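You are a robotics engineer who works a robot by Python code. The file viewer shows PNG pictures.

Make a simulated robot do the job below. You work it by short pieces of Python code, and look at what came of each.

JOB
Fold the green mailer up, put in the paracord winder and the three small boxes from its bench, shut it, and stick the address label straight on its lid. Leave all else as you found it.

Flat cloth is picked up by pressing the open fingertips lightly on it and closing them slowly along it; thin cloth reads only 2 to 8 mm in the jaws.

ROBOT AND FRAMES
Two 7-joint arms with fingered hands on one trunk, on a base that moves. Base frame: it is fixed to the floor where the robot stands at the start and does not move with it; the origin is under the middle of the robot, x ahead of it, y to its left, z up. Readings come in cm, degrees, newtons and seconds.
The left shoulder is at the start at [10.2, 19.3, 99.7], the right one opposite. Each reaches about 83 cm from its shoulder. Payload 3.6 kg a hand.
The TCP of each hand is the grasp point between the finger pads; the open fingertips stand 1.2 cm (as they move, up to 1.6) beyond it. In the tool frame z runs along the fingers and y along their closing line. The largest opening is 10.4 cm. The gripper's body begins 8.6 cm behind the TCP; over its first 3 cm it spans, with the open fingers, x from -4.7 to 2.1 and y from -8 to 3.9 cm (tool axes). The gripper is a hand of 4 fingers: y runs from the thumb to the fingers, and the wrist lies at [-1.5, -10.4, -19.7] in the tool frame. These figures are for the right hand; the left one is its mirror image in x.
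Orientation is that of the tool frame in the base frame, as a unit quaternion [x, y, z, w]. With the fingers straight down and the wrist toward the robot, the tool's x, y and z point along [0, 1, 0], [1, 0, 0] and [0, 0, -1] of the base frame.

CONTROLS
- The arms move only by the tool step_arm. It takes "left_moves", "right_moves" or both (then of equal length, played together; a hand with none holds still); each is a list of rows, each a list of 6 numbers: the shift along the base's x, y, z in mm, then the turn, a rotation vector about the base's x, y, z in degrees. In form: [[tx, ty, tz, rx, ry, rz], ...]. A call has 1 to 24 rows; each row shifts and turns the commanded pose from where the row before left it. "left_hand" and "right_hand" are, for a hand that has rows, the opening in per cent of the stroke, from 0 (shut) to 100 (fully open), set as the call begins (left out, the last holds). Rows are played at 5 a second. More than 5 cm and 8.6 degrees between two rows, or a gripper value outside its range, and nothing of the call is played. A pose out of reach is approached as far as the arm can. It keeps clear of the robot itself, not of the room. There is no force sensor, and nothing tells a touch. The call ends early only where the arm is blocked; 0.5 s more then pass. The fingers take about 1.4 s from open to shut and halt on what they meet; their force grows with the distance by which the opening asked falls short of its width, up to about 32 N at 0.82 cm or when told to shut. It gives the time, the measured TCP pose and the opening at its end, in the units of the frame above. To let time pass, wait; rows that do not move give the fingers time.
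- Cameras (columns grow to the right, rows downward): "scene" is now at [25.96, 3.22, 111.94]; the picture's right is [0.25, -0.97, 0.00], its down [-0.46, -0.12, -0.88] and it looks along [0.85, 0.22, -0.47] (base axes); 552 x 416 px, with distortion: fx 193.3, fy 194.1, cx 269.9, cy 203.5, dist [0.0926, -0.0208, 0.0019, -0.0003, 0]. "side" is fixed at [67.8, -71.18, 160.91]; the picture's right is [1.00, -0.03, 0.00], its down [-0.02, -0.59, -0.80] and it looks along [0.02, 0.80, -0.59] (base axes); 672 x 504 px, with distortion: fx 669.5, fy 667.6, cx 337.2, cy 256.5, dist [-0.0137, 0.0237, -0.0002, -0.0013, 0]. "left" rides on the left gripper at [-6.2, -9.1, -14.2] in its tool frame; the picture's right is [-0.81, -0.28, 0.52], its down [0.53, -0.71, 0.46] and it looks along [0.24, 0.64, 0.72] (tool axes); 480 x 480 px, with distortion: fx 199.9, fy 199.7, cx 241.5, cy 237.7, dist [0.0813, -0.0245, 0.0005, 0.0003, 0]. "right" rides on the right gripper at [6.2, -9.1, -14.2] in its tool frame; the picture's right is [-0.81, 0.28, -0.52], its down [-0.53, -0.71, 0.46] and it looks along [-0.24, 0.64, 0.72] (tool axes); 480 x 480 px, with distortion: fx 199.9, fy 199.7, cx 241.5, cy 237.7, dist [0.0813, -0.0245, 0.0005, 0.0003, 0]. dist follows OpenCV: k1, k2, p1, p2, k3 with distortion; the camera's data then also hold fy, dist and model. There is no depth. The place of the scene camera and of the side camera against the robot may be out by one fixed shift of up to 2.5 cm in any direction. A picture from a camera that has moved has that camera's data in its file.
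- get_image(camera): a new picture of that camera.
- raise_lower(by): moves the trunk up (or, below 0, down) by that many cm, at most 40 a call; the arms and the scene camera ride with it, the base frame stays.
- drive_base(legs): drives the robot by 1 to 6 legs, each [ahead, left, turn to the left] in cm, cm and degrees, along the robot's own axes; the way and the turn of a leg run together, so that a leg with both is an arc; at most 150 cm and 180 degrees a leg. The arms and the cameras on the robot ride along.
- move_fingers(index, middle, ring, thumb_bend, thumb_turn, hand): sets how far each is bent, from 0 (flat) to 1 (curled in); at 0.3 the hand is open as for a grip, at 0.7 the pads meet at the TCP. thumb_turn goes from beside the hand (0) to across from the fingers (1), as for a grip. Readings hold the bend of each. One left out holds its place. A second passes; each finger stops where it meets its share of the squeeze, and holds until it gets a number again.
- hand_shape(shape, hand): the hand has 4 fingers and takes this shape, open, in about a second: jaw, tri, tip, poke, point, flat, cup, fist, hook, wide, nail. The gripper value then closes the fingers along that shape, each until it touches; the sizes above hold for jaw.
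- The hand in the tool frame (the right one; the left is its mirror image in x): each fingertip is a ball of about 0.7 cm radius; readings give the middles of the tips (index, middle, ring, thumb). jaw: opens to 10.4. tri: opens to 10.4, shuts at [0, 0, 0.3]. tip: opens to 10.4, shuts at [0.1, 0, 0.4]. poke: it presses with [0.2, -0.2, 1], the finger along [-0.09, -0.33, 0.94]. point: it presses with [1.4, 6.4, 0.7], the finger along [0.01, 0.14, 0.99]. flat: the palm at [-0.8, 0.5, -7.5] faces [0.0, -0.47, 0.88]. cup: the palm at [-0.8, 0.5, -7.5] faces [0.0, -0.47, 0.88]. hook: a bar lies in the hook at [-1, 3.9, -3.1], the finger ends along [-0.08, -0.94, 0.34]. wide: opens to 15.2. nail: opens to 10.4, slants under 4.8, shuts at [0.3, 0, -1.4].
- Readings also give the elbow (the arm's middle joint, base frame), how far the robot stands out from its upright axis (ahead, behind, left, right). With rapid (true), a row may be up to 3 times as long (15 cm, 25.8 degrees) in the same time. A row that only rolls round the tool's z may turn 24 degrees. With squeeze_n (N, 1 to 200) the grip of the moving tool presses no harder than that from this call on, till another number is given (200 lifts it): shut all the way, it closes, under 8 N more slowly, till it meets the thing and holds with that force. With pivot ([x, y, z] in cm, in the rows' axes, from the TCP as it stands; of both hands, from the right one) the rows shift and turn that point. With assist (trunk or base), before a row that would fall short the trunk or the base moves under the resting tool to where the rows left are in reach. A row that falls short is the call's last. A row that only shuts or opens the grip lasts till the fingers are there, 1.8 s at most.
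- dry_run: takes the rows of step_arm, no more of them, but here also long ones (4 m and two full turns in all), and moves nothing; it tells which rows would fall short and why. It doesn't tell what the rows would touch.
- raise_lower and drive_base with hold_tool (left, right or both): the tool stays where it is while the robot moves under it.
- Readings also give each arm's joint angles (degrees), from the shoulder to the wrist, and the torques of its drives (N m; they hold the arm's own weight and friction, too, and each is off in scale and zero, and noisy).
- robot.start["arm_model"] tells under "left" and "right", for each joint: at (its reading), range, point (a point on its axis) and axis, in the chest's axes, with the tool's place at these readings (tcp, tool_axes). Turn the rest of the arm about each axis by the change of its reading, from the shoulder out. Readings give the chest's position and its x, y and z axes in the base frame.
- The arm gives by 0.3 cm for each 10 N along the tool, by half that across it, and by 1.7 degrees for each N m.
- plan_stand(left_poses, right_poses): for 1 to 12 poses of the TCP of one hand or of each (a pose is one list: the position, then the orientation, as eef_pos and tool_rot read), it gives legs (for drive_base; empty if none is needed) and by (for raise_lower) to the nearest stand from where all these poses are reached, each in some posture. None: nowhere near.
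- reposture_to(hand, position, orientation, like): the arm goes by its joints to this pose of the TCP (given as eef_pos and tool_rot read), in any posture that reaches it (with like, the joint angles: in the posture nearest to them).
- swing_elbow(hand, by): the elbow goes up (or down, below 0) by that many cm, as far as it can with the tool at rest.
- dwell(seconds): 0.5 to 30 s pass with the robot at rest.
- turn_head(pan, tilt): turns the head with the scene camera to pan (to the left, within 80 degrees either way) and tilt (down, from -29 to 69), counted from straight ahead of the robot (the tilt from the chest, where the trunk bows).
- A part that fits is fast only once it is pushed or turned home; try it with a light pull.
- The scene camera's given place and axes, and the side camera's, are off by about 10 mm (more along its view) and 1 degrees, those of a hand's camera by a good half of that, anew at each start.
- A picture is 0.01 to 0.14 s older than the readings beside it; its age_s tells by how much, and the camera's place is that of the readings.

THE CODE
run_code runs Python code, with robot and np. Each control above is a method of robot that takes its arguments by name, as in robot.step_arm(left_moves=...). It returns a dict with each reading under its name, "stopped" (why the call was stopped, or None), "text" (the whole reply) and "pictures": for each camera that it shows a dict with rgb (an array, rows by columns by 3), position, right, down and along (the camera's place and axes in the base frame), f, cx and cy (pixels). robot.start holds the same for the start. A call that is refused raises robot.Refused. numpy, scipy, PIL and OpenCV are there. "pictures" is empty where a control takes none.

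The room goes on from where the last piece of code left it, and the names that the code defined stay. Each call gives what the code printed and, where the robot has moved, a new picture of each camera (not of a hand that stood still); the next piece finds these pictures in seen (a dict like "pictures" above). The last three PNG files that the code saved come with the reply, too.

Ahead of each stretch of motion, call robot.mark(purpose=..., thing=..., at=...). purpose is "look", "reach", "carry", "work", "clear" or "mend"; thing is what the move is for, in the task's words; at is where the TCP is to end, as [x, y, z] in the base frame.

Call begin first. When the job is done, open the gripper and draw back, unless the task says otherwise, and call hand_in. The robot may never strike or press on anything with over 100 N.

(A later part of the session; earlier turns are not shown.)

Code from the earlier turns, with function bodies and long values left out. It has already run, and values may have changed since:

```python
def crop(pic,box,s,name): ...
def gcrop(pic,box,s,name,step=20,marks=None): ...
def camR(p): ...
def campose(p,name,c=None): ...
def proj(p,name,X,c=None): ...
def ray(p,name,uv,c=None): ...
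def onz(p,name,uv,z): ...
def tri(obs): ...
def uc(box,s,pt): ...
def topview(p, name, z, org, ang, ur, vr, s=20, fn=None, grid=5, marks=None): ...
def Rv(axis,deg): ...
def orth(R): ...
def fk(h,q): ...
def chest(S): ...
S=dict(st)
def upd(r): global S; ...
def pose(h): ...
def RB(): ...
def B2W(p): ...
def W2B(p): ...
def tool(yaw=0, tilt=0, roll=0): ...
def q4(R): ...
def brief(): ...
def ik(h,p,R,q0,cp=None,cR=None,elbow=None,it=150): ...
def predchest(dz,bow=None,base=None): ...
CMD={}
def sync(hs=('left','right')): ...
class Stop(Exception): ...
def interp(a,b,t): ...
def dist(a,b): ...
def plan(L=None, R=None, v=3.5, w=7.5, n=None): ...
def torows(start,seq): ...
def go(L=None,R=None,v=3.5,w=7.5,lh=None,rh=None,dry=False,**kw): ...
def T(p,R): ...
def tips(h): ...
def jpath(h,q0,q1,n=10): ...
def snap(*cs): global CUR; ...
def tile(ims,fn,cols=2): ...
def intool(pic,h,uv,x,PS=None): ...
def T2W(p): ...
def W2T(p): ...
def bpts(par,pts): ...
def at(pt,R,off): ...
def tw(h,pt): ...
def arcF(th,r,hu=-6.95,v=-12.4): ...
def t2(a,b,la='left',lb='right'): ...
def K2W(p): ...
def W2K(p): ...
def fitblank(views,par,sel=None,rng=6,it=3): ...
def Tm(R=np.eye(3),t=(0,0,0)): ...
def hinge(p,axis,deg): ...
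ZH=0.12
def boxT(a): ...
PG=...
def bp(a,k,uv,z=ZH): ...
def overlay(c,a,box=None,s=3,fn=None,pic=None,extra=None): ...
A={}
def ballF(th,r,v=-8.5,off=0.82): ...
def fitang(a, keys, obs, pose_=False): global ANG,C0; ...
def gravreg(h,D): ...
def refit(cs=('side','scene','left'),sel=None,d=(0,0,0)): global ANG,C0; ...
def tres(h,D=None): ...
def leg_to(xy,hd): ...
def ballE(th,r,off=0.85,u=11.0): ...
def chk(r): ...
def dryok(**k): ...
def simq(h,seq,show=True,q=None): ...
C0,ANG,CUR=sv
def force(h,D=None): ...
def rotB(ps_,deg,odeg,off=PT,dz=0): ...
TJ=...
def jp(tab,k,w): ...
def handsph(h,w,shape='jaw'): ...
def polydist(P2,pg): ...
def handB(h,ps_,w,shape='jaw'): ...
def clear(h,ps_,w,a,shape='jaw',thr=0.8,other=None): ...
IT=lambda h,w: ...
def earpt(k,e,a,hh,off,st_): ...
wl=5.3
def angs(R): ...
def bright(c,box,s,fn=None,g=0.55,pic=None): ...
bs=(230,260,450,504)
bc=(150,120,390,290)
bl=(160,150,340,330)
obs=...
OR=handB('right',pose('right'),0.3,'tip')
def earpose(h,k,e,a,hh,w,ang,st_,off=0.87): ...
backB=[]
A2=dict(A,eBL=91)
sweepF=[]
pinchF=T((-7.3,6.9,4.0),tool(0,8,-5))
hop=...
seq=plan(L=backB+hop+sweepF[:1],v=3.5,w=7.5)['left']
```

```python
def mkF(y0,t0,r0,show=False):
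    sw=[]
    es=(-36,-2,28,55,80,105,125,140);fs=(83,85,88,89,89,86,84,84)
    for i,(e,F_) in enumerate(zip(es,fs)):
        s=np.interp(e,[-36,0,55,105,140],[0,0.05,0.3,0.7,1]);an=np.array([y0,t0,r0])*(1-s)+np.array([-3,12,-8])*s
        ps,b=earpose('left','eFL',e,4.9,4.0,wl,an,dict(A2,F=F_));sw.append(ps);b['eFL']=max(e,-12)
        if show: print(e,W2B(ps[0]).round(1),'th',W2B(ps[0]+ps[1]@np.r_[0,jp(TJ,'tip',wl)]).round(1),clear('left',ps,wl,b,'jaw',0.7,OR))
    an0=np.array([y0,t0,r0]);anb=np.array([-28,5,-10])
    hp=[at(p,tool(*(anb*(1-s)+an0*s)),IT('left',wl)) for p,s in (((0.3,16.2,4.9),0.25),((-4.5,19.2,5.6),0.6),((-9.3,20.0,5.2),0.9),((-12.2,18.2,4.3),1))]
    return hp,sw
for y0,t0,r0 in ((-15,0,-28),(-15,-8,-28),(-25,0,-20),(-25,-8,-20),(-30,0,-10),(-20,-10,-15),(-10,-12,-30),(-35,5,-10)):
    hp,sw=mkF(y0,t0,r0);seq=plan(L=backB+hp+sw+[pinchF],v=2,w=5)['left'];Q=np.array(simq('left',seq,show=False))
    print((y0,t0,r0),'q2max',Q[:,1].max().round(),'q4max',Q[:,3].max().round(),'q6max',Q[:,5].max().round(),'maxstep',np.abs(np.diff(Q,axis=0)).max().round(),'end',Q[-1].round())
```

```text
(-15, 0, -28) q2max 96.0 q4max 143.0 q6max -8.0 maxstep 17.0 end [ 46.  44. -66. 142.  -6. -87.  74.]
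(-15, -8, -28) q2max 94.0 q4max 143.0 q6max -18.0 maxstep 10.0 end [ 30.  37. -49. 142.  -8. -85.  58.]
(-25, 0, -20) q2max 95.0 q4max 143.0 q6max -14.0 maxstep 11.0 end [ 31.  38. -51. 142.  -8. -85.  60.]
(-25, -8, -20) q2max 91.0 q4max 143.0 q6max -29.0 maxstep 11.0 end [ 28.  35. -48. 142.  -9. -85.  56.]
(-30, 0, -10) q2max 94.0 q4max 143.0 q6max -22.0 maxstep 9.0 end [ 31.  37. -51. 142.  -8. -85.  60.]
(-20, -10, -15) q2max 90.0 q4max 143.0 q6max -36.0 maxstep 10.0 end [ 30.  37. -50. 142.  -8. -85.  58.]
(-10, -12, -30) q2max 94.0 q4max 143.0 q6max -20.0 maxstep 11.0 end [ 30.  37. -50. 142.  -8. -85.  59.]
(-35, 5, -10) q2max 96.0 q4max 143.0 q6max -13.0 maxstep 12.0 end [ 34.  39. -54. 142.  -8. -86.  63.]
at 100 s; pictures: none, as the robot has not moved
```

```python
def gap(h,ps_,w,a,k,shape='jaw',sel=None):
    n,c,r=handB(h,ps_,w,shape);M=boxT(a)
    l=(np.c_[c,np.ones(len(c))]@np.linalg.inv(M[k]).T)[:,:3]
    d=np.hypot(polydist(l[:,:2],PG[k]),l[:,2]-ZH)-r-0.15
    if sel: d=d[[any(x.startswith(s) for s in sel) for x in n]]
    return d.min()
def eartouch(h,k,e,a,hh,w,an,st_,g=0.0):
    for off in np.arange(4.0,0.5,-0.05):
        ps,b=earpose(h,k,e,a,hh,w,an,st_,off)
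        if gap(h,ps,w,b,k,sel=('idx','mid','ring'))<=g: break
    return ps,b
sweepF=[]
for e,F_,an,g in ((-12,83,(-22,-9,-15),0.7),(8,85,(-21,-8,-15),0),(32,88,(-19,-7,-14),0),(57,89,(-16,-5,-12),0),(82,89,(-12,-3,-10),0),(105,86,(-8,-1,-8),0),(125,85,(-4,0,-5),0),(140,85,(-2,0,-4),0)):
    ps,b=eartouch('left','eFL',e,4.8,4.0,wl,an,dict(A2,F=F_),g);sweepF.append(ps)
    print(e,W2B(ps[0]).round(1),'idx',W2B(ps[0]+ps[1]@IT('left',wl)).round(1),'th',W2B(ps[0]+ps[1]@np.r_[0,jp(TJ,'tip',wl)]).round(1),clear('left',ps,wl,b,'jaw',0.7,OR))
pinchF=T((-7.3,7.0,4.0),tool(0,0,-3))
hop=[at(p,tool(*an),IT('left',wl)) for p,an in (((0.3,16.2,4.9),(-27,1,-12)),((-4.5,19.0,5.8),(-25,-4,-14)),((-9.3,19.9,5.6),(-23,-8,-15)),((-12.0,18.0,4.6),(-22,-9,-15)))]
seq=plan(L=backB+hop+sweepF[:1],v=2,w=5)['left']
for i,ps in enumerate(seq[9:]): print(i,W2B(ps[0]).round(1),clear('left',ps,wl,A2,'jaw',0.9,OR))
_=simq('left',backB+hop+sweepF+[pinchF])
```

```text
-12 [-15.5  17.1   4.2] idx [-12.8  15.2   3.5] th [-18.7  18.5   4.5] ring/eFL:-0.2 mid/eFL:0.2 ringtip/eFL:0.3
8 [-12.4  18.3   4.6] idx [-9.6 16.4  3.9] th [-15.7  19.7   4.9] mid/eFL:-0.0 idx/eFL:0.1 midtip/eFL:0.3 ring/eFL:0.6 ringtip/eFL:0.7 idxtip/eFL:0.7
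32 [-9.4 18.2  4.8] idx [-6.6 16.4  4.2] th [-12.7  19.4   5. ] idx/eFL:-0.0 idxtip/eFL:0.2 mid/eFL:0.4 midtip/eFL:0.6
57 [-7.1 16.7  4.7] idx [-4.1 15.   4.2] th [-10.5  17.7   4.8] idx/eFL:-0.0 idxtip/eFL:0.1
82 [-5.9 14.2  4.6] idx [-2.8 12.8  4.2] th [-9.3 14.9  4.6] idx/eFL:-0.0 idxtip/eFL:0.0
105 [-6.  11.8  4.8] idx [-2.8 10.7  4.5] th [-9.5 12.3  4.7] idxtip/eFL:-0.0 idx/eFL:0.2
125 [-6.6  9.9  4.8] idx [-3.3  9.   4.5] th [-10.1  10.1   4.6] idxtip/eFL:-0.0 idx/eFL:0.4
140 [-7.4  8.7  4.8] idx [-4.   8.   4.4] th [-10.9   8.8   4.6] idxtip/eFL:-0.0 idx/eFL:0.5
0 [-0.4 15.1  3.9] idx/eBL:0.9
1 [-1.1 16.2  4.3] 
2 [-1.7 17.2  4.7] 
3 [-2.4 18.3  5.1] 
4 [-4.  19.2  5.5] 
5 [-5.6 20.2  5.9] 
6 [-7.2 21.1  6.3] 
7 [-8.8 21.4  6.3] 
8 [-10.4  21.6   6.3] 
9 [-12.   21.9   6.3] 
10 [-13.4  21.    5.8] idxtip/eFL:0.3 idx/eFL:0.5
11 [-14.7  20.    5.3] idx/eFL:0.7 idxtip/eFL:0.7 mid/eFL:0.8 midtip/eFL:0.8
12 [-15.1  18.6   4.8] mid/eFL:0.1 midtip/eFL:0.5 idx/eFL:0.8 ring/eFL:0.8 ringtip/eFL:0.9
13 [-15.5  17.1   4.2] ring/eFL:-0.2 mid/eFL:0.2 ringtip/eFL:0.3
[ 31.  34. -41. 129.  -7. -65.  44.] 0.0 el [-33.  33.  13.] wr [-14.  12.  19.]
[ 33.  43. -40. 131.   8. -59.  39.] 0.0 el [-33.  37.  16.] wr [-14.  16.  20.]
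[ 38.  52. -41. 130.  23. -54.  31.] 0.0 el [-32.  40.  19.] wr [-12.  19.  21.]
[ 42.  57. -41. 126.  40. -50.  23.] 0.0 el [-31.  42.  22.] wr [-10.  23.  22.]
[ 43.  59. -40. 122.  51. -48.  21.] 0.0 el [-31.  43.  23.] wr [-9. 25. 22.]
[ 43.  67. -38. 124.  62. -47.  18.] 0.0 el [-33.  45.  27.] wr [-10.  28.  24.]
[ 39.  80. -38. 129.  70. -42.  19.] 0.0 el [-35.  47.  33.] wr [-13.  31.  26.]
[ 35.  90. -41. 135.  69. -36.  25.] 0.0 el [-37.  48.  38.] wr [-16.  31.  26.]
[ 33.  90. -44. 140.  57. -36.  36.] 0.0 el [-37.  48.  38.] wr [-19.  29.  25.]
[ 32.  84. -44. 142.  48. -42.  42.] 0.0 el [-36.  48.  34.] wr [-20.  26.  24.]
[ 35.  82. -43. 138.  55. -43.  37.] 0.0 el [-36.  47.  34.] wr [-17.  27.  24.]
[ 39.  77. -42. 135.  54. -48.  37.] 0.0 el [-35.  47.  31.] wr [-15.  27.  25.]
[ 41.  70. -42. 135.  46. -55.  43.] 0.0 el [-34.  46.  28.] wr [-14.  25.  25.]
[ 42.  62. -43. 136.  35. -64.  51.] 0.0 el [-32.  44.  24.] wr [-14.  21.  24.]
[ 41.  55. -45. 139.  24. -73.  57.] 0.0 el [-31.  41.  21.] wr [-15.  17.  24.]
[ 42.  47. -49. 142.  14. -84.  60.] 0.0 el [-30.  39.  18.] wr [-17.  14.  24.]
[ 42.  43. -52. 142.  10. -90.  62.] 0.0 el [-30.  37.  17.] wr [-18.  12.  24.]
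[ 42.  38. -55. 140.   5. -94.  63.] 0.0 el [-29.  35.  15.] wr [-18.  10.  24.]
at 100 s; pictures: none, as the robot has not moved
```

```python
sweepF=[]
for e,F_,an,g in ((8,85,(-22,-8,-19),0),(32,88,(-20,-7,-16),0),(57,89,(-16,-6,-12),0),(82,89,(-12,-5,-8),0),(105,86,(-8,-4,-4),0),(125,85,(-4,-3,-1),0),(140,85,(-2,-2,0),0)):
    ps,b=eartouch('left','eFL',e,4.8,3.8,wl,an,dict(A2,F=F_),g);sweepF.append(ps)
    print(e,W2B(ps[0]).round(1),'idx',W2B(ps[0]+ps[1]@IT('left',wl)).round(1),'th',W2B(ps[0]+ps[1]@np.r_[0,jp(TJ,'tip',wl)]).round(1),clear('left',ps,wl,b,'jaw',0.7,OR))
pinchF=T((-7.3,7.0,4.0),tool(0,-1,0))
hop=[at(p,tool(*an),IT('left',wl)) for p,an in (((0.3,16.2,4.7),(-27,1,-12)),((-4.5,19.2,5.4),(-25,-4,-16)),((-9.0,20.2,5.4),(-24,-8,-19)),((-11.8,19.2,4.7),(-23,-9,-20)),((-12.2,17.0,3.9),(-23,-9,-20)))]
seq=plan(L=backB+hop+sweepF[:1],v=2,w=5)['left']
for i,ps in enumerate(seq[9:]): print(i,W2B(ps[0]).round(1),clear('left',ps,wl,A2,'jaw',0.9,OR))
_=simq('left',hop+sweepF+[pinchF])
dryok(L=backB+hop+sweepF+[pinchF])
```

```text
8 [-12.7  18.5   4.3] idx [-9.9 16.5  3.7] th [-15.9  19.9   4.6] mid/eFL:-0.0 idx/eFL:0.3 midtip/eFL:0.6
32 [-9.4 18.2  4.5] idx [-6.5 16.4  4. ] th [-12.7  19.5   4.8] idx/eFL:-0.0 idxtip/eFL:0.2 mid/eFL:0.4 midtip/eFL:0.6
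57 [-7.1 16.7  4.6] idx [-4.1 15.1  4. ] th [-10.5  17.7   4.7] idx/eFL:-0.0 idxtip/eFL:0.1
82 [-5.9 14.2  4.6] idx [-2.8 12.9  4. ] th [-9.3 15.   4.7] idx/eFL:-0.0 idxtip/eFL:0.0
105 [-6.  11.8  4.8] idx [-2.7 10.7  4.3] th [-9.4 12.3  4.9] idxtip/eFL:-0.0 idx/eFL:0.1
125 [-6.6  9.9  4.8] idx [-3.3  9.   4.3] th [-10.1  10.1   4.8] idxtip/eFL:-0.0 idx/eFL:0.3
140 [-7.3  8.7  4.7] idx [-4.   8.   4.2] th [-10.8   8.8   4.7] idxtip/eFL:-0.0 idx/eFL:0.5
0 [-0.4 15.1  3.9] idx/eBL:0.9
1 [-1.4 16.7  4.4] 
2 [-2.4 18.3  4.9] 
3 [-4.  19.3  5.2] 
4 [-5.6 20.3  5.5] 
5 [-7.2 21.3  5.8] 
6 [-8.7 21.6  5.9] 
7 [-10.2  22.    5.9] 
8 [-11.7  22.3   6. ] 
9 [-13.1  21.8   5.7] idxtip/eFL:0.9
10 [-14.5  21.3   5.3] 
11 [-14.7  20.2   4.9] idx/eFL:0.6 idxtip/eFL:0.6 mid/eFL:0.9
12 [-14.9  19.1   4.5] mid/eFL:0.1 midtip/eFL:0.4 idx/eFL:0.5
13 [-13.8  18.8   4.4] mid/eFL:-0.7 midtip/eFL:-0.6 idx/eFL:-0.5 idxtip/eFL:-0.1
14 [-12.7  18.5   4.3] midtip/eFL:-0.8 idx/eFL:-0.8 idxtip/eFL:-0.7 mid/eFL:0.1 ringtip/eFL:0.7
[ 29.  55. -18. 123.  60. -60.   9.] 0.0 el [-35.  42.  21.] wr [-10.  28.  24.]
[ 17.  64.  -7. 127.  71. -58.   8.] 0.0 el [-38.  44.  25.] wr [-12.  32.  25.]
[  2.  65.   7. 130.  76. -60.   6.] 0.0 el [-42.  45.  26.] wr [-15.  33.  25.]
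[ -7.  62.  12. 134.  74. -60.   7.] 0.0 el [-44.  44.  26.] wr [-18.  32.  25.]
[ -3.  60.   5. 136.  68. -61.  11.] 0.0 el [-44.  43.  25.] wr [-18.  30.  24.]
[  5.  58.  -1. 135.  64. -63.  14.] 0.0 el [-42.  43.  23.] wr [-17.  29.  24.]
[ 15.  54.  -7. 133.  59. -67.  17.] 0.0 el [-39.  42.  21.] wr [-14.  28.  24.]
[ 21.  49. -13. 134.  47. -74.  24.] 0.0 el [-37.  40.  18.] wr [-14.  25.  25.]
[ 27.  42. -20. 136.  34. -81.  30.] 0.0 el [-35.  37.  16.] wr [-13.  20.  25.]
[ 29.  35. -27. 139.  21. -89.  36.] 0.0 el [-34.  34.  13.] wr [-15.  16.  25.]
[ 31.  30. -34. 140.  10. -96.  39.] 0.0 el [-33.  31.  12.] wr [-16.  12.  25.]
[ 30.  28. -38. 141.   3. -98.  41.] 0.0 el [-34.  30.  11.] wr [-17.  11.  25.]
[ 30.  25. -41. 140.  -3. -98.  43.] 0.0 el [-34.  28.  11.] wr [-17.   8.  24.]
dry 23 every row is in reach
left fingertips at the last pose, as now bent (base frame): [[61.4, -9.4, 83.4], [60.7, -7.9, 83.4], [60.4, -6.3, 83.8], [54.7, -11.0, 83.6]]
at 100 s; pictures: scene, side
```

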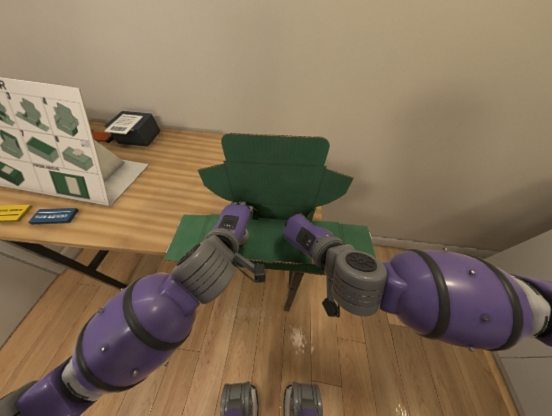

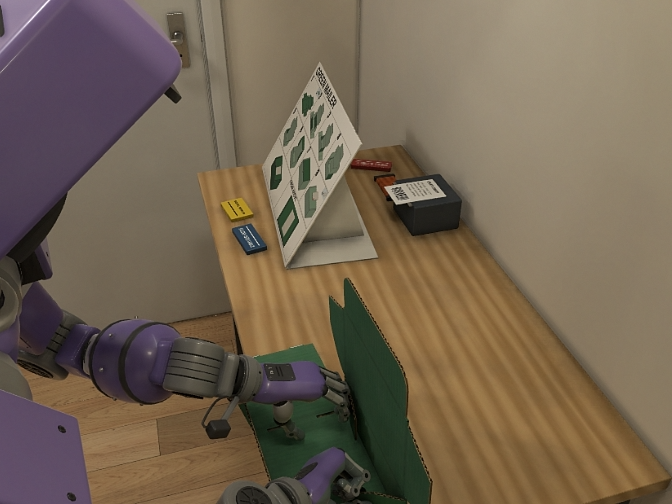

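```python
try:
    chk(robot.dwell(seconds=2.0))
    robot.mark(purpose="reach",thing="left front ear of the mailer",at=[float(x) for x in hop[-1][0]])
    r=go(L=backB+hop,v=3.2,w=7.5)
except Stop as e: print('STOP',e)
snap();brief();print(force('left'),force('right'));print(tips('left').round(1))
A['eBL']=91
overlay('side',A,(180,260,480,504),3.2,'a.png')
overlay('scene',A,(130,110,410,310),3.4,'b.png')
overlay('left',A,None,2,'c.png')
```

```text
t 105.5 stop None robot [28.41, -30.06, 22.5] chest [32.5, -28.33, 120.23] bow 23.8
left B [-14.96  19.21   4.44] w 5.23 wide q [31.5, 88.9, -43.9, 136.6, 64.9, -32.1, 28.5] elbow [-37.    47.84  37.18]
right B [ 2.62 -8.34  3.91] w 0.0 tip q [65.2, 48.9, -85.3, 129.9, -16.1, -62.2, 24.2] elbow [-18.16 -42.49  22.07]
[-3.7 -3.9  5.3] [ -1.5   5.2 -17.4]
[[-12.3  17.2   3.8]
 [-11.7  18.8   3.2]
 [-10.9  20.1   3. ]
 [-18.2  20.7   4.7]]
at 105 s; pictures: scene, left, side, a.png, b.png, c.png
```

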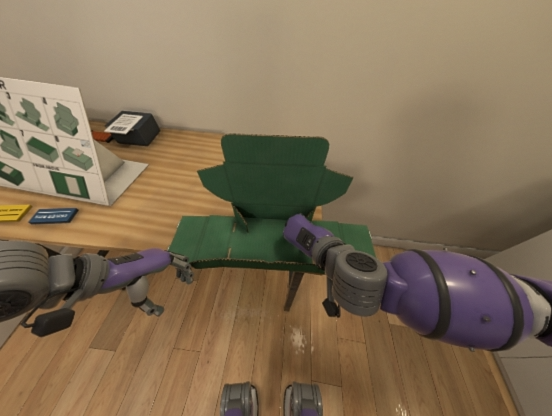

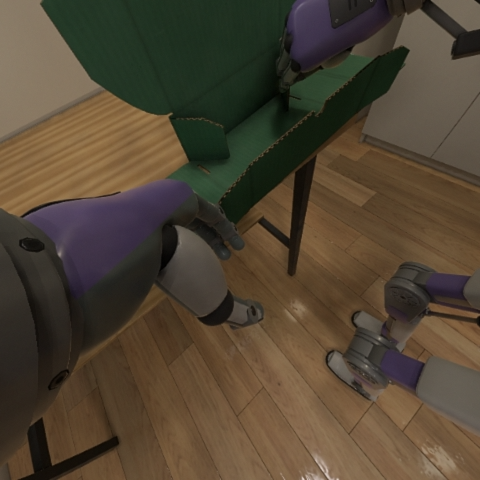

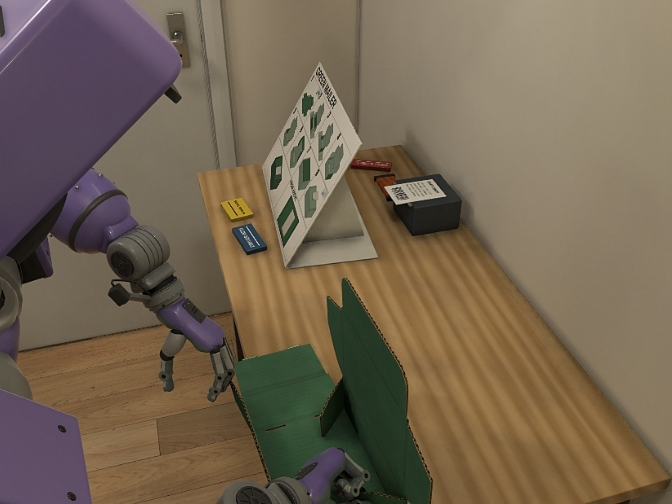

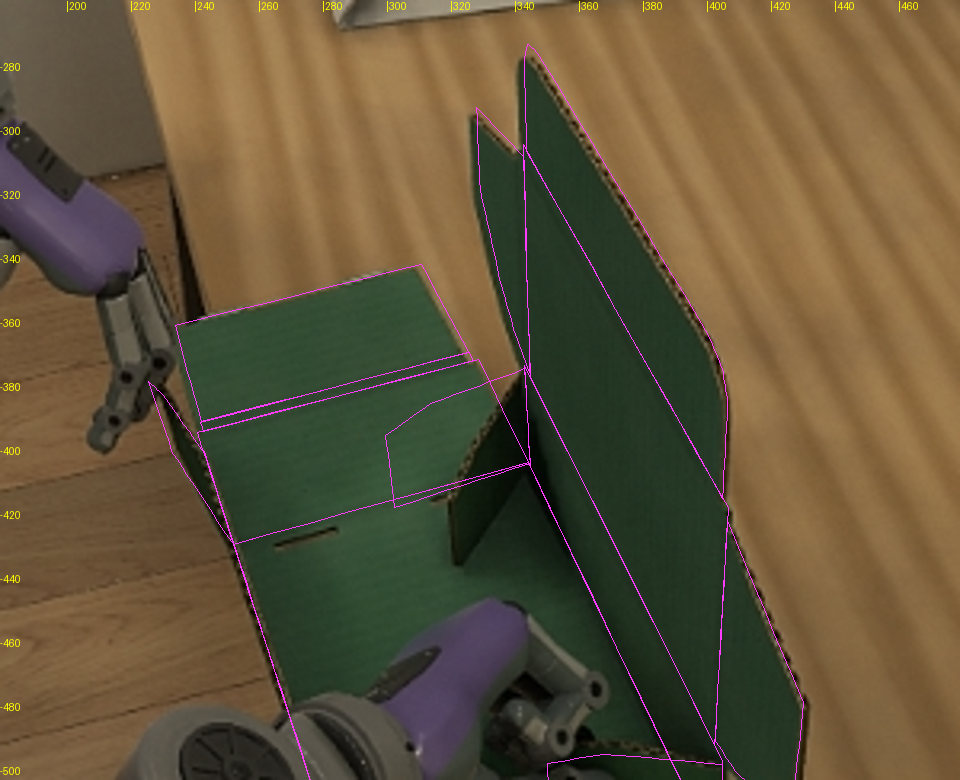

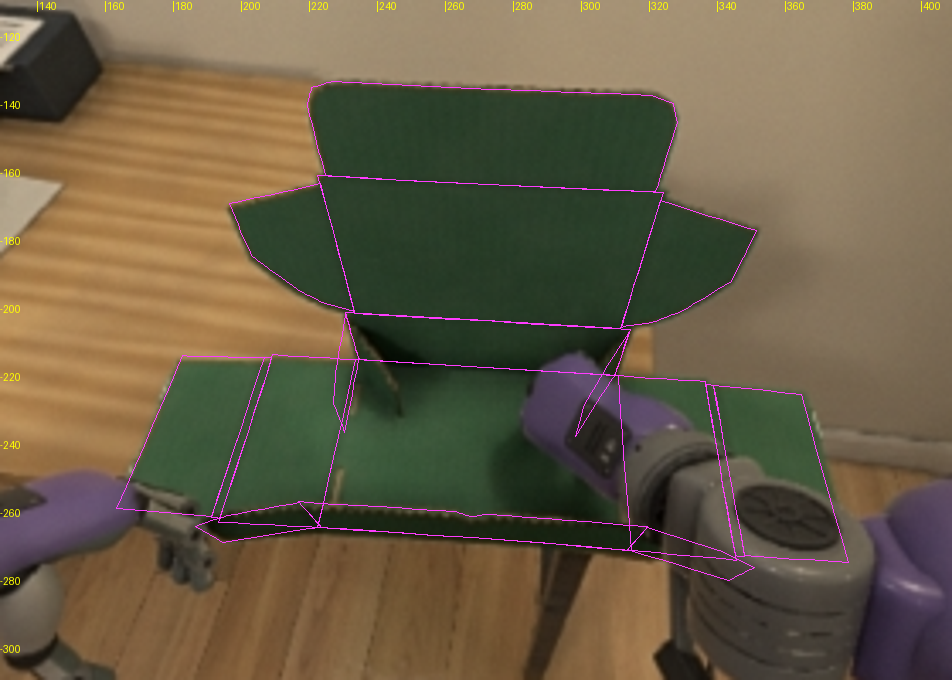

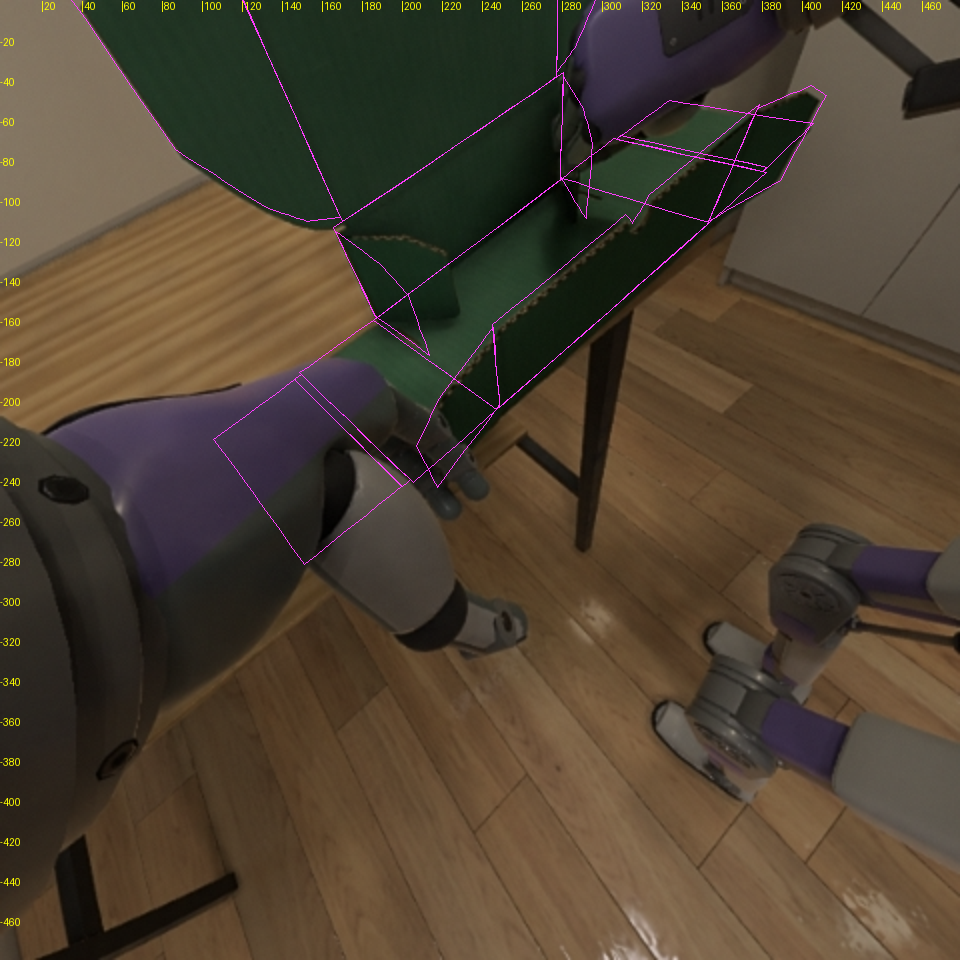

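```python
robot.mark(purpose="work",thing="left front ear of the mailer",at=[float(x) for x in pinchF[0]])
try:
    r=go(L=sweepF,v=3.0,w=7.5)
    snap();print(tips('left').round(1));print(force('left'))
    overlay('left',dict(A,eFL=135,eBL=122),None,2,'c.png');overlay('side',dict(A,eFL=135,eBL=122),(180,260,480,504),3.2,'a.png')
except Stop as e: print('STOP',e)
brief()
```

```text
[[ -4.    8.    4.2]
 [ -4.    9.7   4.3]
 [ -3.9  11.2   4.6]
 [-11.    8.8   4.6]]
[-5.5 -0.   7.4]
t 107.4 stop None robot [28.42, -30.06, 22.5] chest [32.52, -28.39, 120.26] bow 23.8
left B [-7.4   8.62  4.7 ] w 5.38 wide q [45.0, 40.7, -54.6, 141.4, 9.4, -95.5, 60.4] elbow [-28.36  35.75  16.23]
right B [ 2.58 -8.38  3.89] w 0.0 tip q [65.1, 48.9, -85.4, 129.9, -16.1, -62.0, 24.3] elbow [-18.4  -42.28  21.95]
at 107 s; pictures: scene, left, side, c.png, a.png
```

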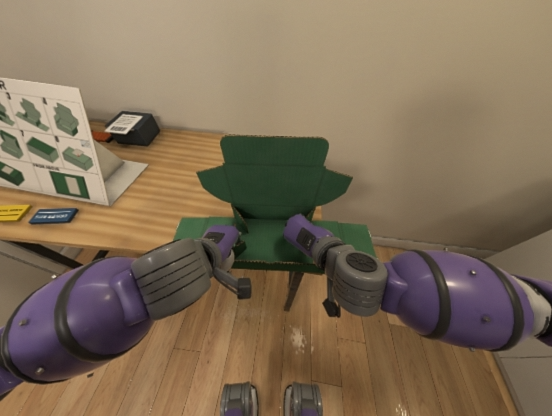

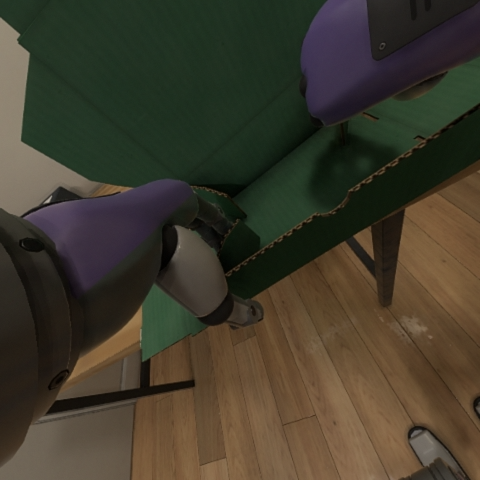

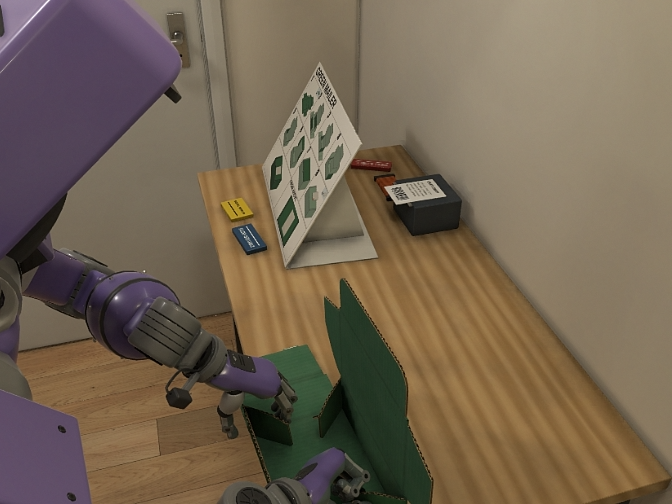

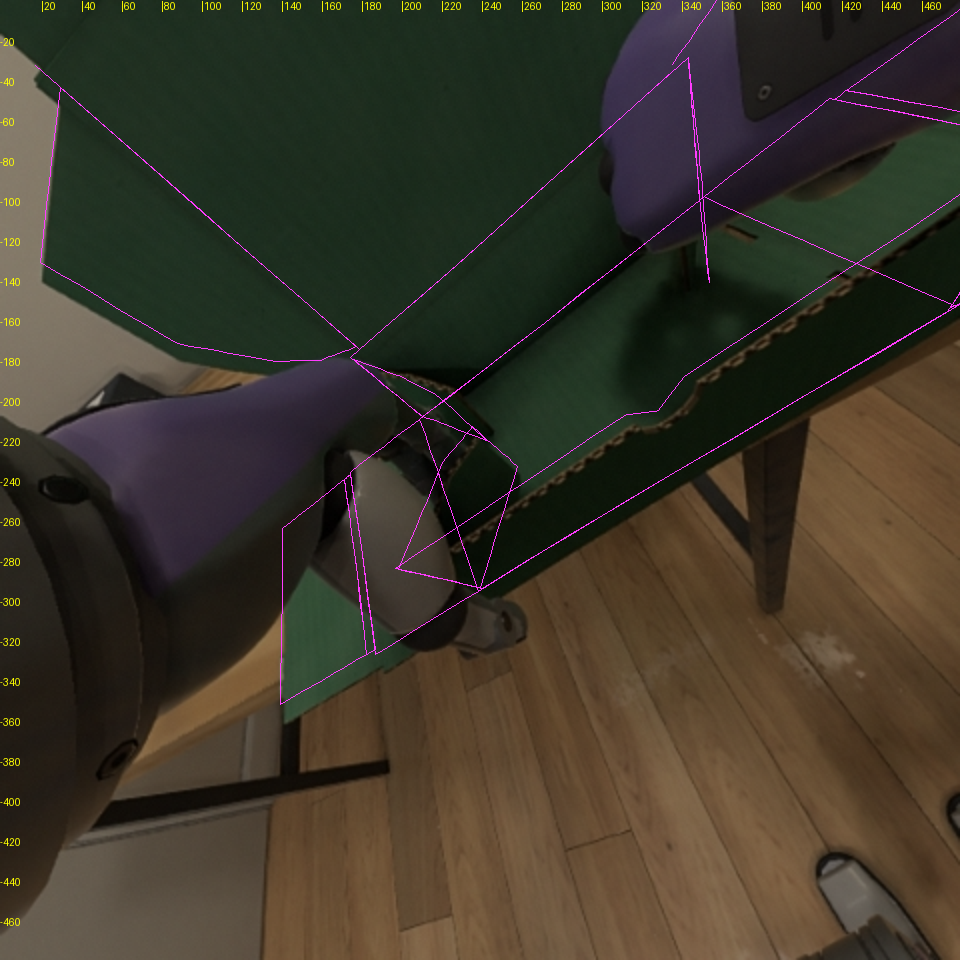

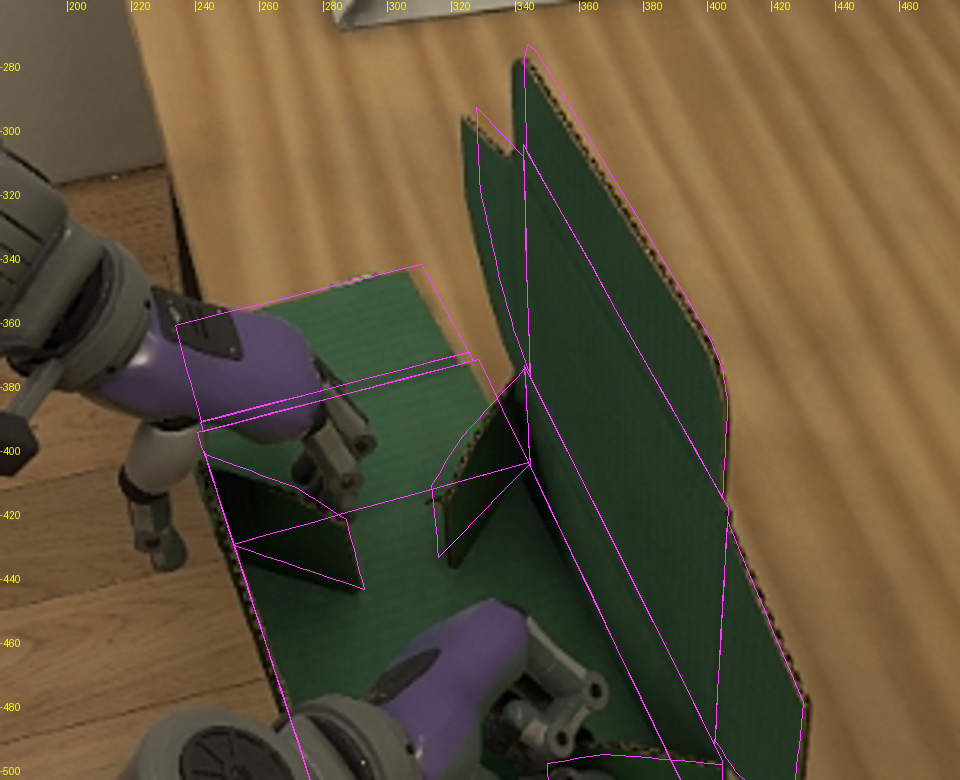

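```python
pinchF=T((-7.5,7.0,4.1),tool(0,-1,0))
try:
    r=go(L=[interp(CMD['left'],pinchF,0.6),pinchF,pinchF,pinchF,pinchF],v=3.0,w=7.5,lh=0,squeeze_n=12)
except Stop as e: print('STOP',e)
snap();brief();print(tips('left').round(1));print(force('left'))
bright('left',(120,120,380,380),3.5,'c.png');bright('side',(200,260,450,504),4,'a.png',0.8);bright('scene',(150,120,390,300),4,'b.png',0.7)
```

```text
t 108.9 stop None robot [28.41, -30.06, 22.5] chest [32.52, -28.38, 120.26] bow 23.8
left B [-7.66  6.91  3.98] w 3.21 wide q [44.4, 36.6, -57.5, 140.1, 4.0, -97.9, 61.8] elbow [-28.11  33.63  14.8 ]
right B [ 2.58 -8.38  3.89] w 0.0 tip q [65.1, 48.9, -85.4, 129.9, -16.2, -62.0, 24.3] elbow [-18.1  -42.47  22.15]
[[-4.2  6.4  3.6]
 [-5.5  8.   3.6]
 [-6.2  9.6  3.9]
 [-9.6  6.8  3.5]]
[-6.   0.8  9.2]
at 109 s; pictures: scene, left, side, c.png, a.png, b.png
```

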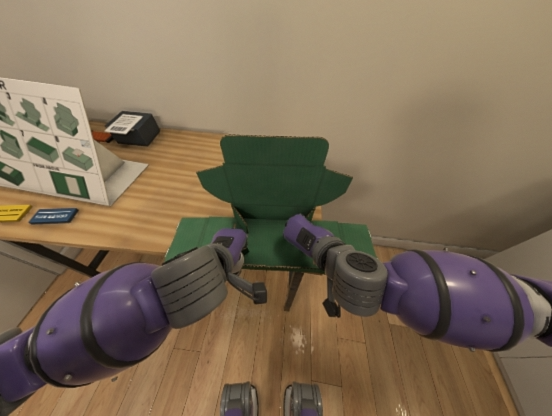

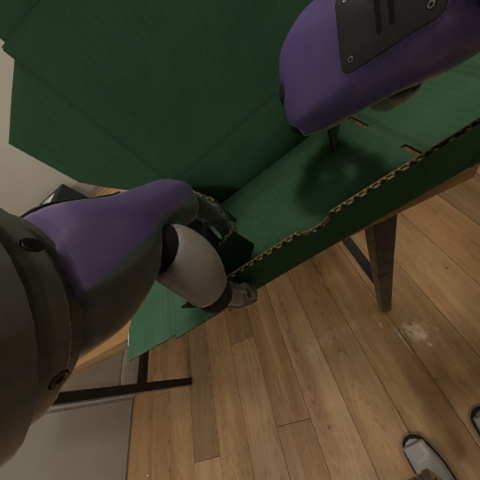

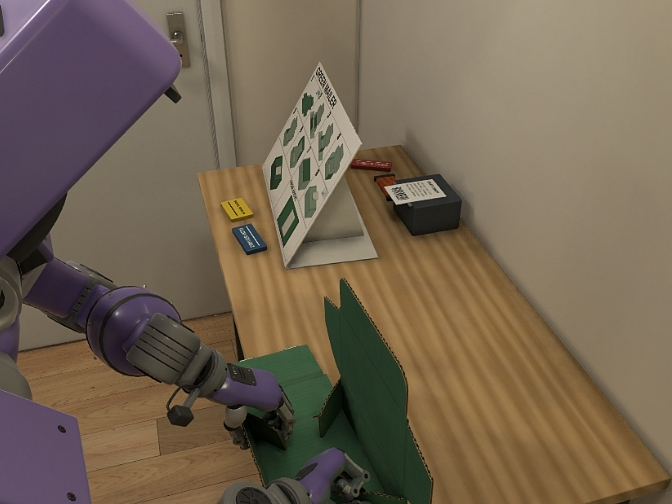

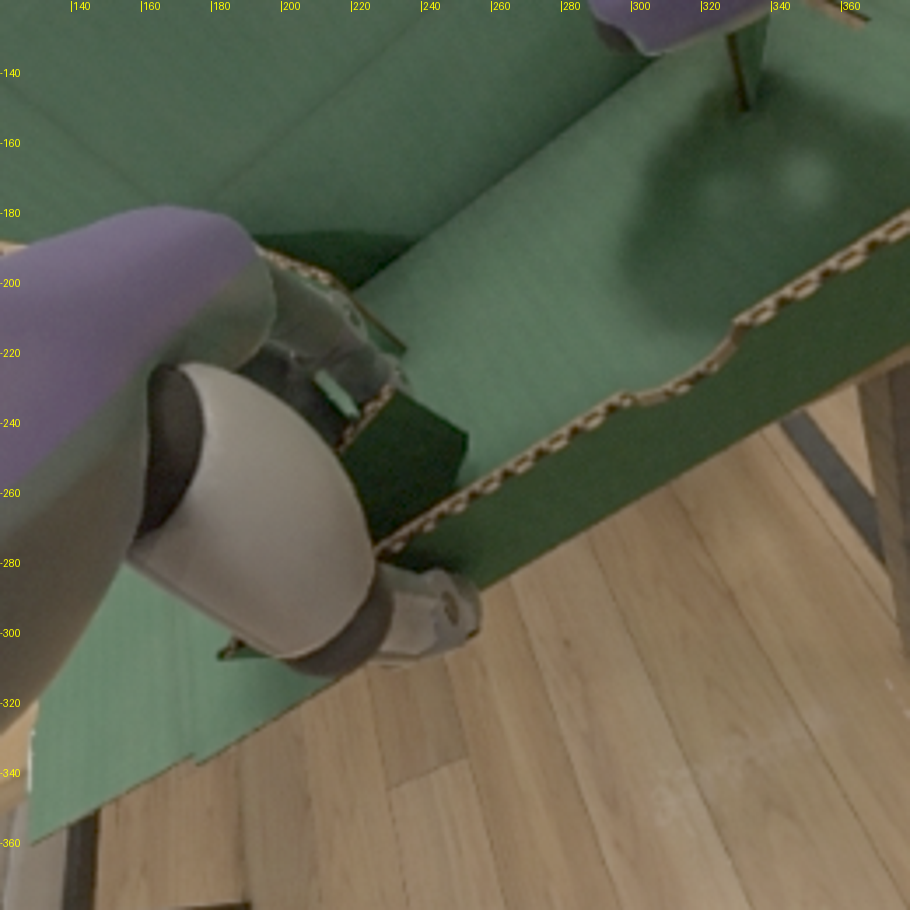

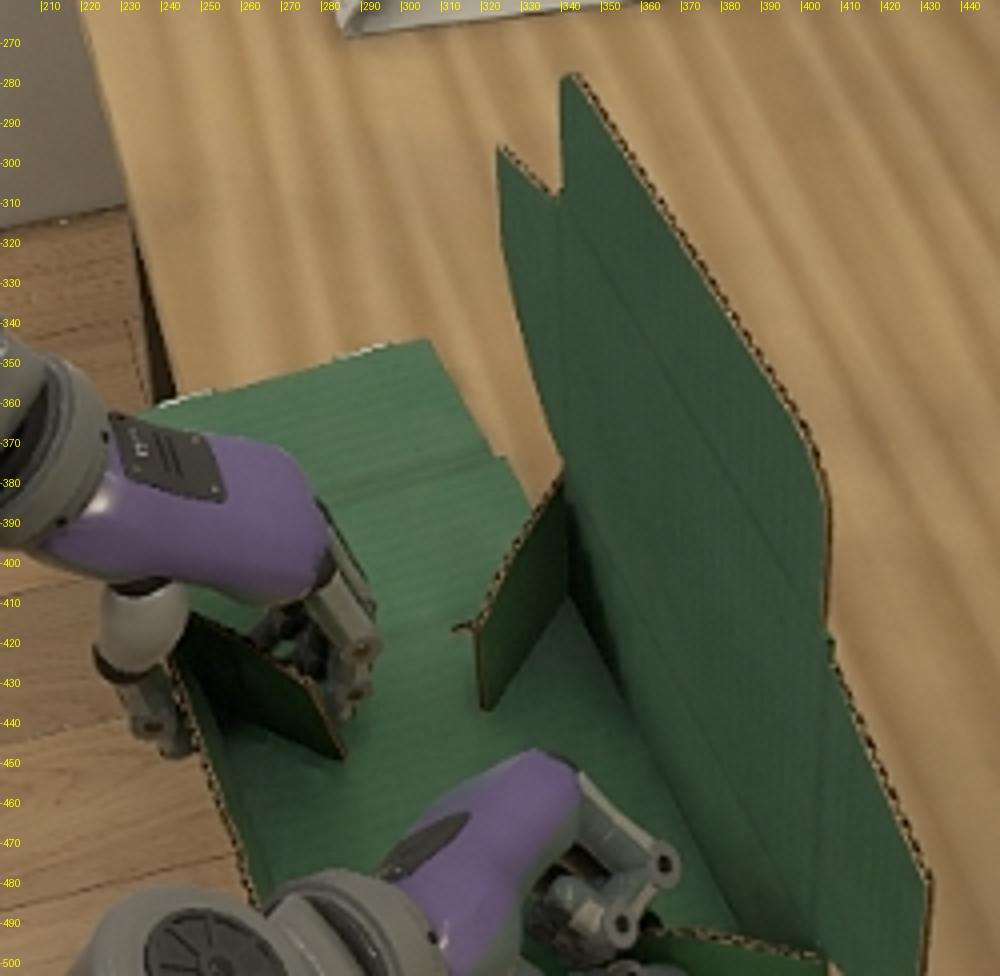

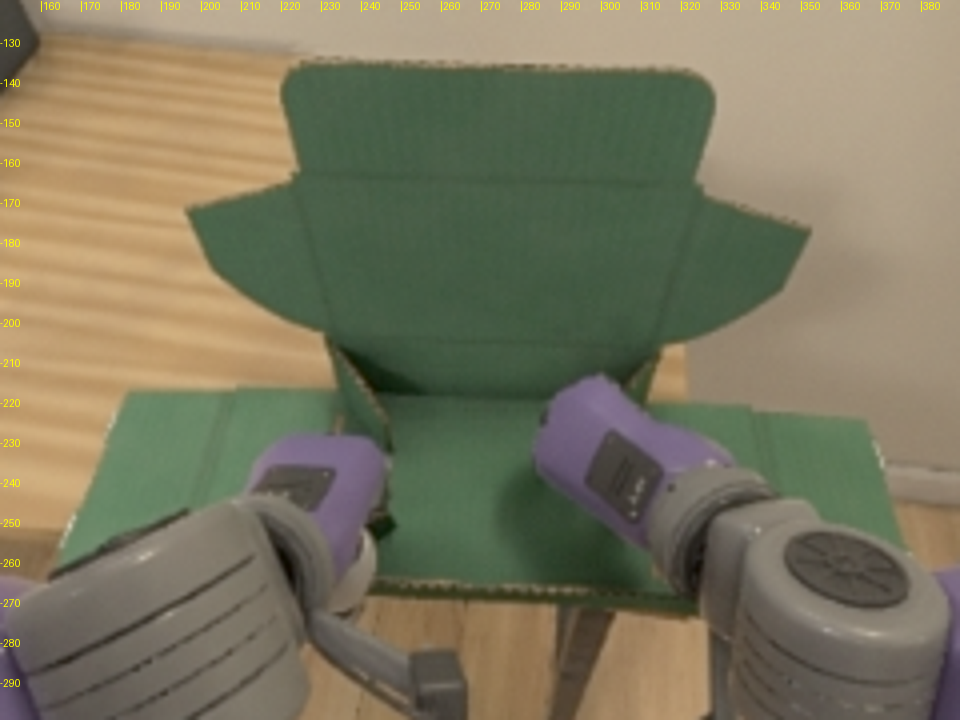

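```python
try:
    r=go(L=[pinchF],lh=0,squeeze_n=200)
except Stop as e: print('STOP',e)
snap();brief();print(tips('left').round(1));print(force('left'));print(S['left_fingertips'],[ (k,v) for k,v in S.items() if 'bend' in k or 'finger' in k])
bright('left',(120,120,380,380),3.5,'c.png');bright('side',(200,260,450,504),4,'a.png',0.8)
```

```text
t 109.7 stop None robot [28.41, -30.06, 22.5] chest [32.51, -28.38, 120.26] bow 23.8
left B [-7.62  7.    3.94] w 2.14 wide q [44.3, 36.7, -57.6, 140.1, 3.9, -97.8, 61.8] elbow [-28.18  34.03  14.8 ]
right B [ 2.59 -8.38  3.89] w 0.0 tip q [65.1, 48.9, -85.4, 129.9, -16.1, -62.0, 24.3] elbow [-18.1  -42.47  22.15]
[[-5.6  6.4  3.6]
 [-6.4  8.1  3.7]
 [-5.6  9.6  3.8]
 [-8.1  6.9  3.9]]
[-4.8  0.6 12. ]
[[-0.63, 2.0, 0.29], [1.1, 1.26, 0.19], [2.63, 1.97, 0.08], [-0.1, -0.51, 0.07]] [('left_bend', [0.61, 0.67, 0.6, 0.65, 1.0]), ('left_fingertips', [[-0.63, 2.0, 0.29], [1.1, 1.26, 0.19], [2.63, 1.97, 0.08], [-0.1, -0.51, 0.07]]), ('right_bend', [0.65, 1.0, 1.0, 0.71, 1.0]), ('right_fingertips', [[0.07, 0.94, 0.59], [-0.73, -0.2, -5.79], [-2.55, -0.38, -6.62], [-0.45, -0.11, 0.07]])]
at 110 s; pictures: scene, left, side, c.png, a.png
```

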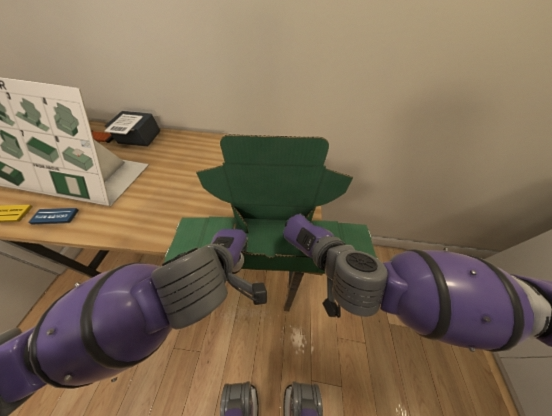

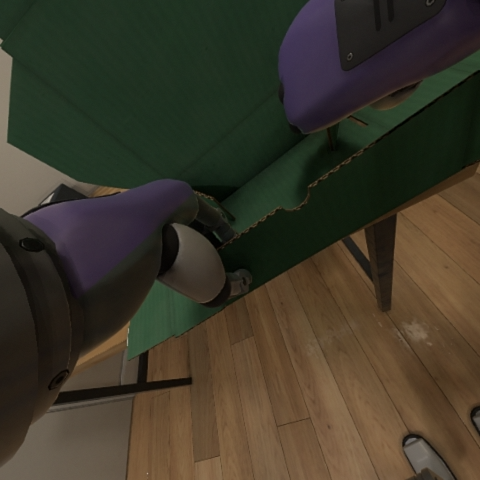

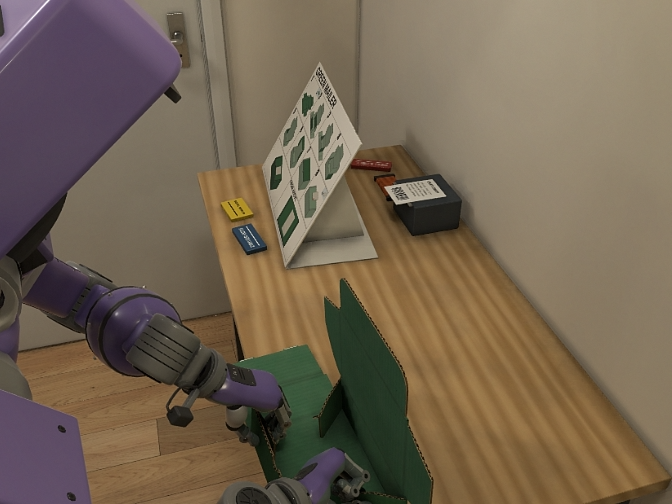

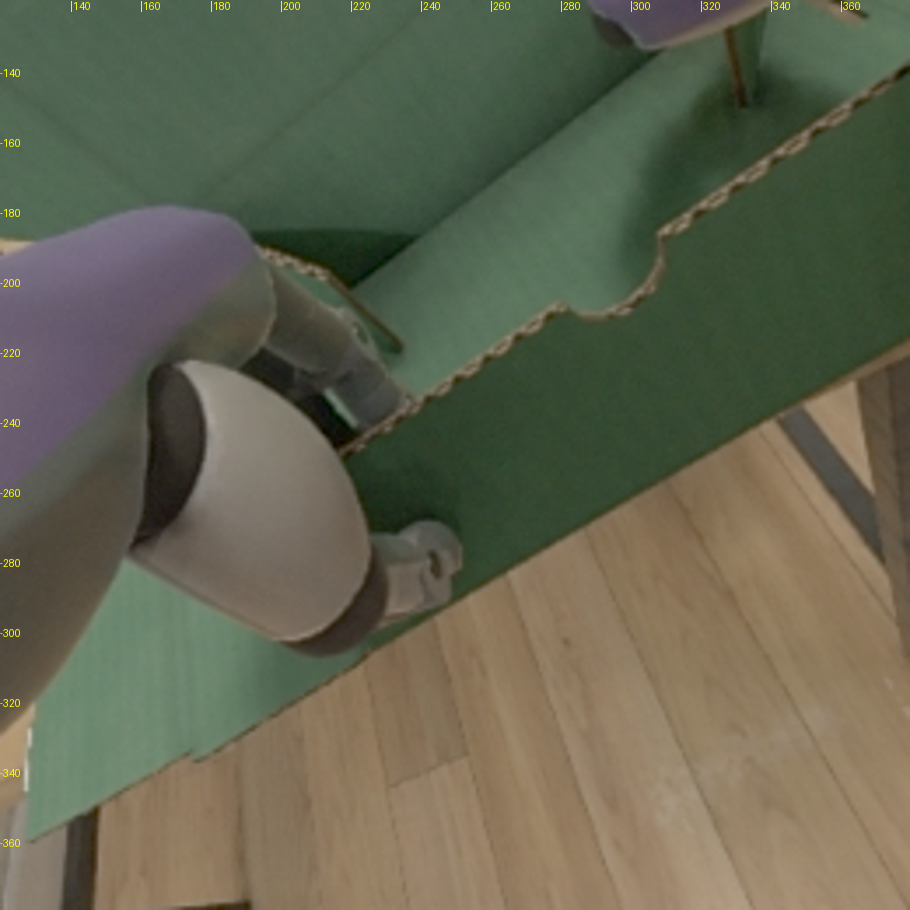

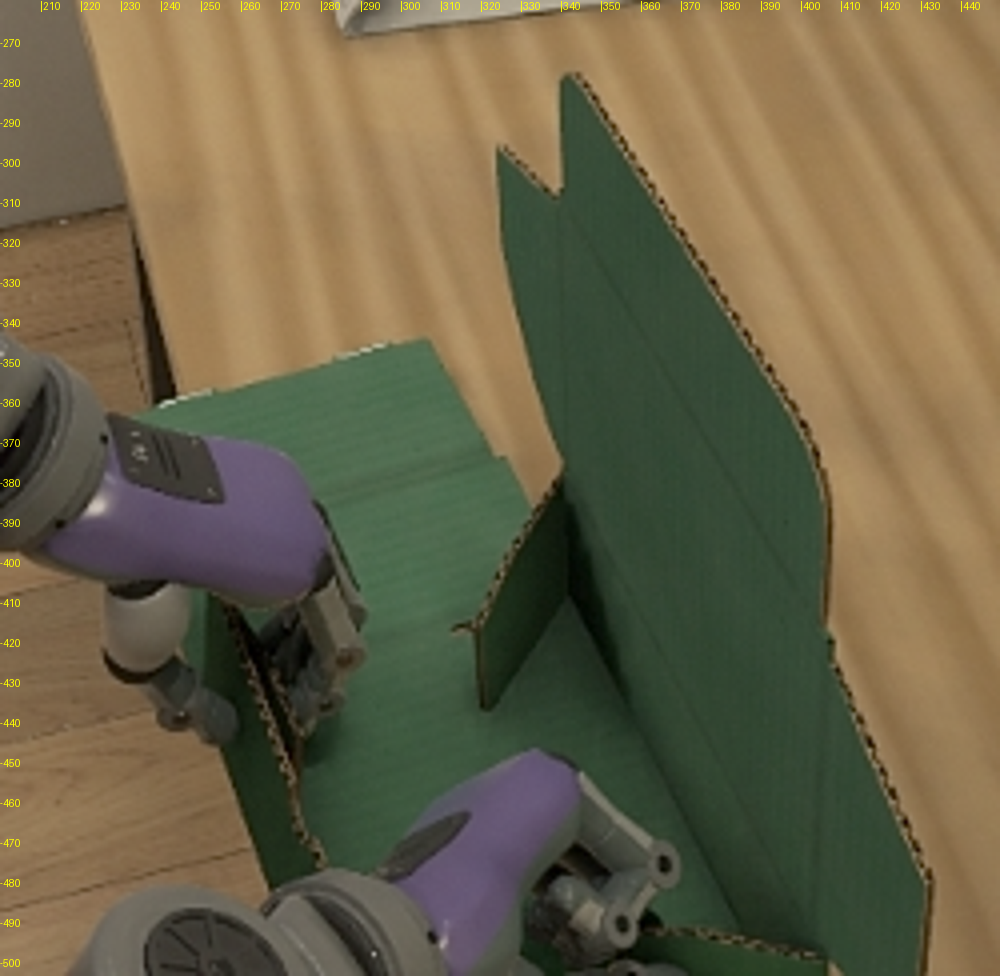

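```python
bs=(200,260,450,504);bc=(150,120,390,300);bl=(120,120,380,380)
obs=[('side','iL',(6.8,26.55),uc(bs,4,(430,339))),('side','wL',(26.1,16.8),uc(bs,4,(498,147))),('side','oL',(7.4,18.85),uc(bs,4,(507,457))),
('side','eBL',(7.6,18.2),uc(bs,4,(487,710))),('side','base',(2.6,10.9),uc(bs,4,(453,629))),
('scene','iL',(6.8,26.55),uc(bc,4,(127,392))),('scene','iR',(6.8,-26.55),uc(bc,4,(866,421))),
('scene','wL',(26.1,16.8),uc(bc,4,(186,211))),('scene','wR',(26.1,-16.8),uc(bc,4,(812,228))),
('left','iL',(-6.8,26.55),uc(bl,3.5,(27,843))),('left','oL',(-7.4,18.85),uc(bl,3.5,(195,763))),('left','F',((-14.6,0),(-14.6,5)),uc(bl,3.5,(460,378)))]
fitang(A,['B','eBL','F'],obs,True);print(C0,ANG,W2K(C0));A['eFL']=170
print('corner K',W2K(B2W(np.array([[-6.8,26.55,0],[-7.05,19.5,0],[-7.4,11.5,0]]))).round(2))
print(tips('left').round(1))
```

```text
{'B': np.float64(92.4), 'eBL': np.float64(131.8), 'F': np.float64(93.4)} [ 66.99 -14.54  19.77] res [-1.5 -0.1 -0.  -1.6 -1.9 -0.2 -1.   2.5  0.3  0.4  1.  -0.2 -0.7 -0.2  0.3 -0.3 -0.2  0.4 -0.8 -0.4 -0.7 -2.1  0. ]
[ 66.99 -14.54  79.95] 19.767813103749646 [ 5.81 13.3   0.05]
corner K [[-3.22 39.18  0.05]
 [-2.87 32.14  0.05]
 [-2.54 24.13  0.05]]
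[[-5.1  6.8  3.6]
 [-5.8  8.6  3.7]
 [-5.  10.1  3.8]
 [-7.6  7.4  3.9]]
at 110 s; pictures: none, as the robot has not moved
```

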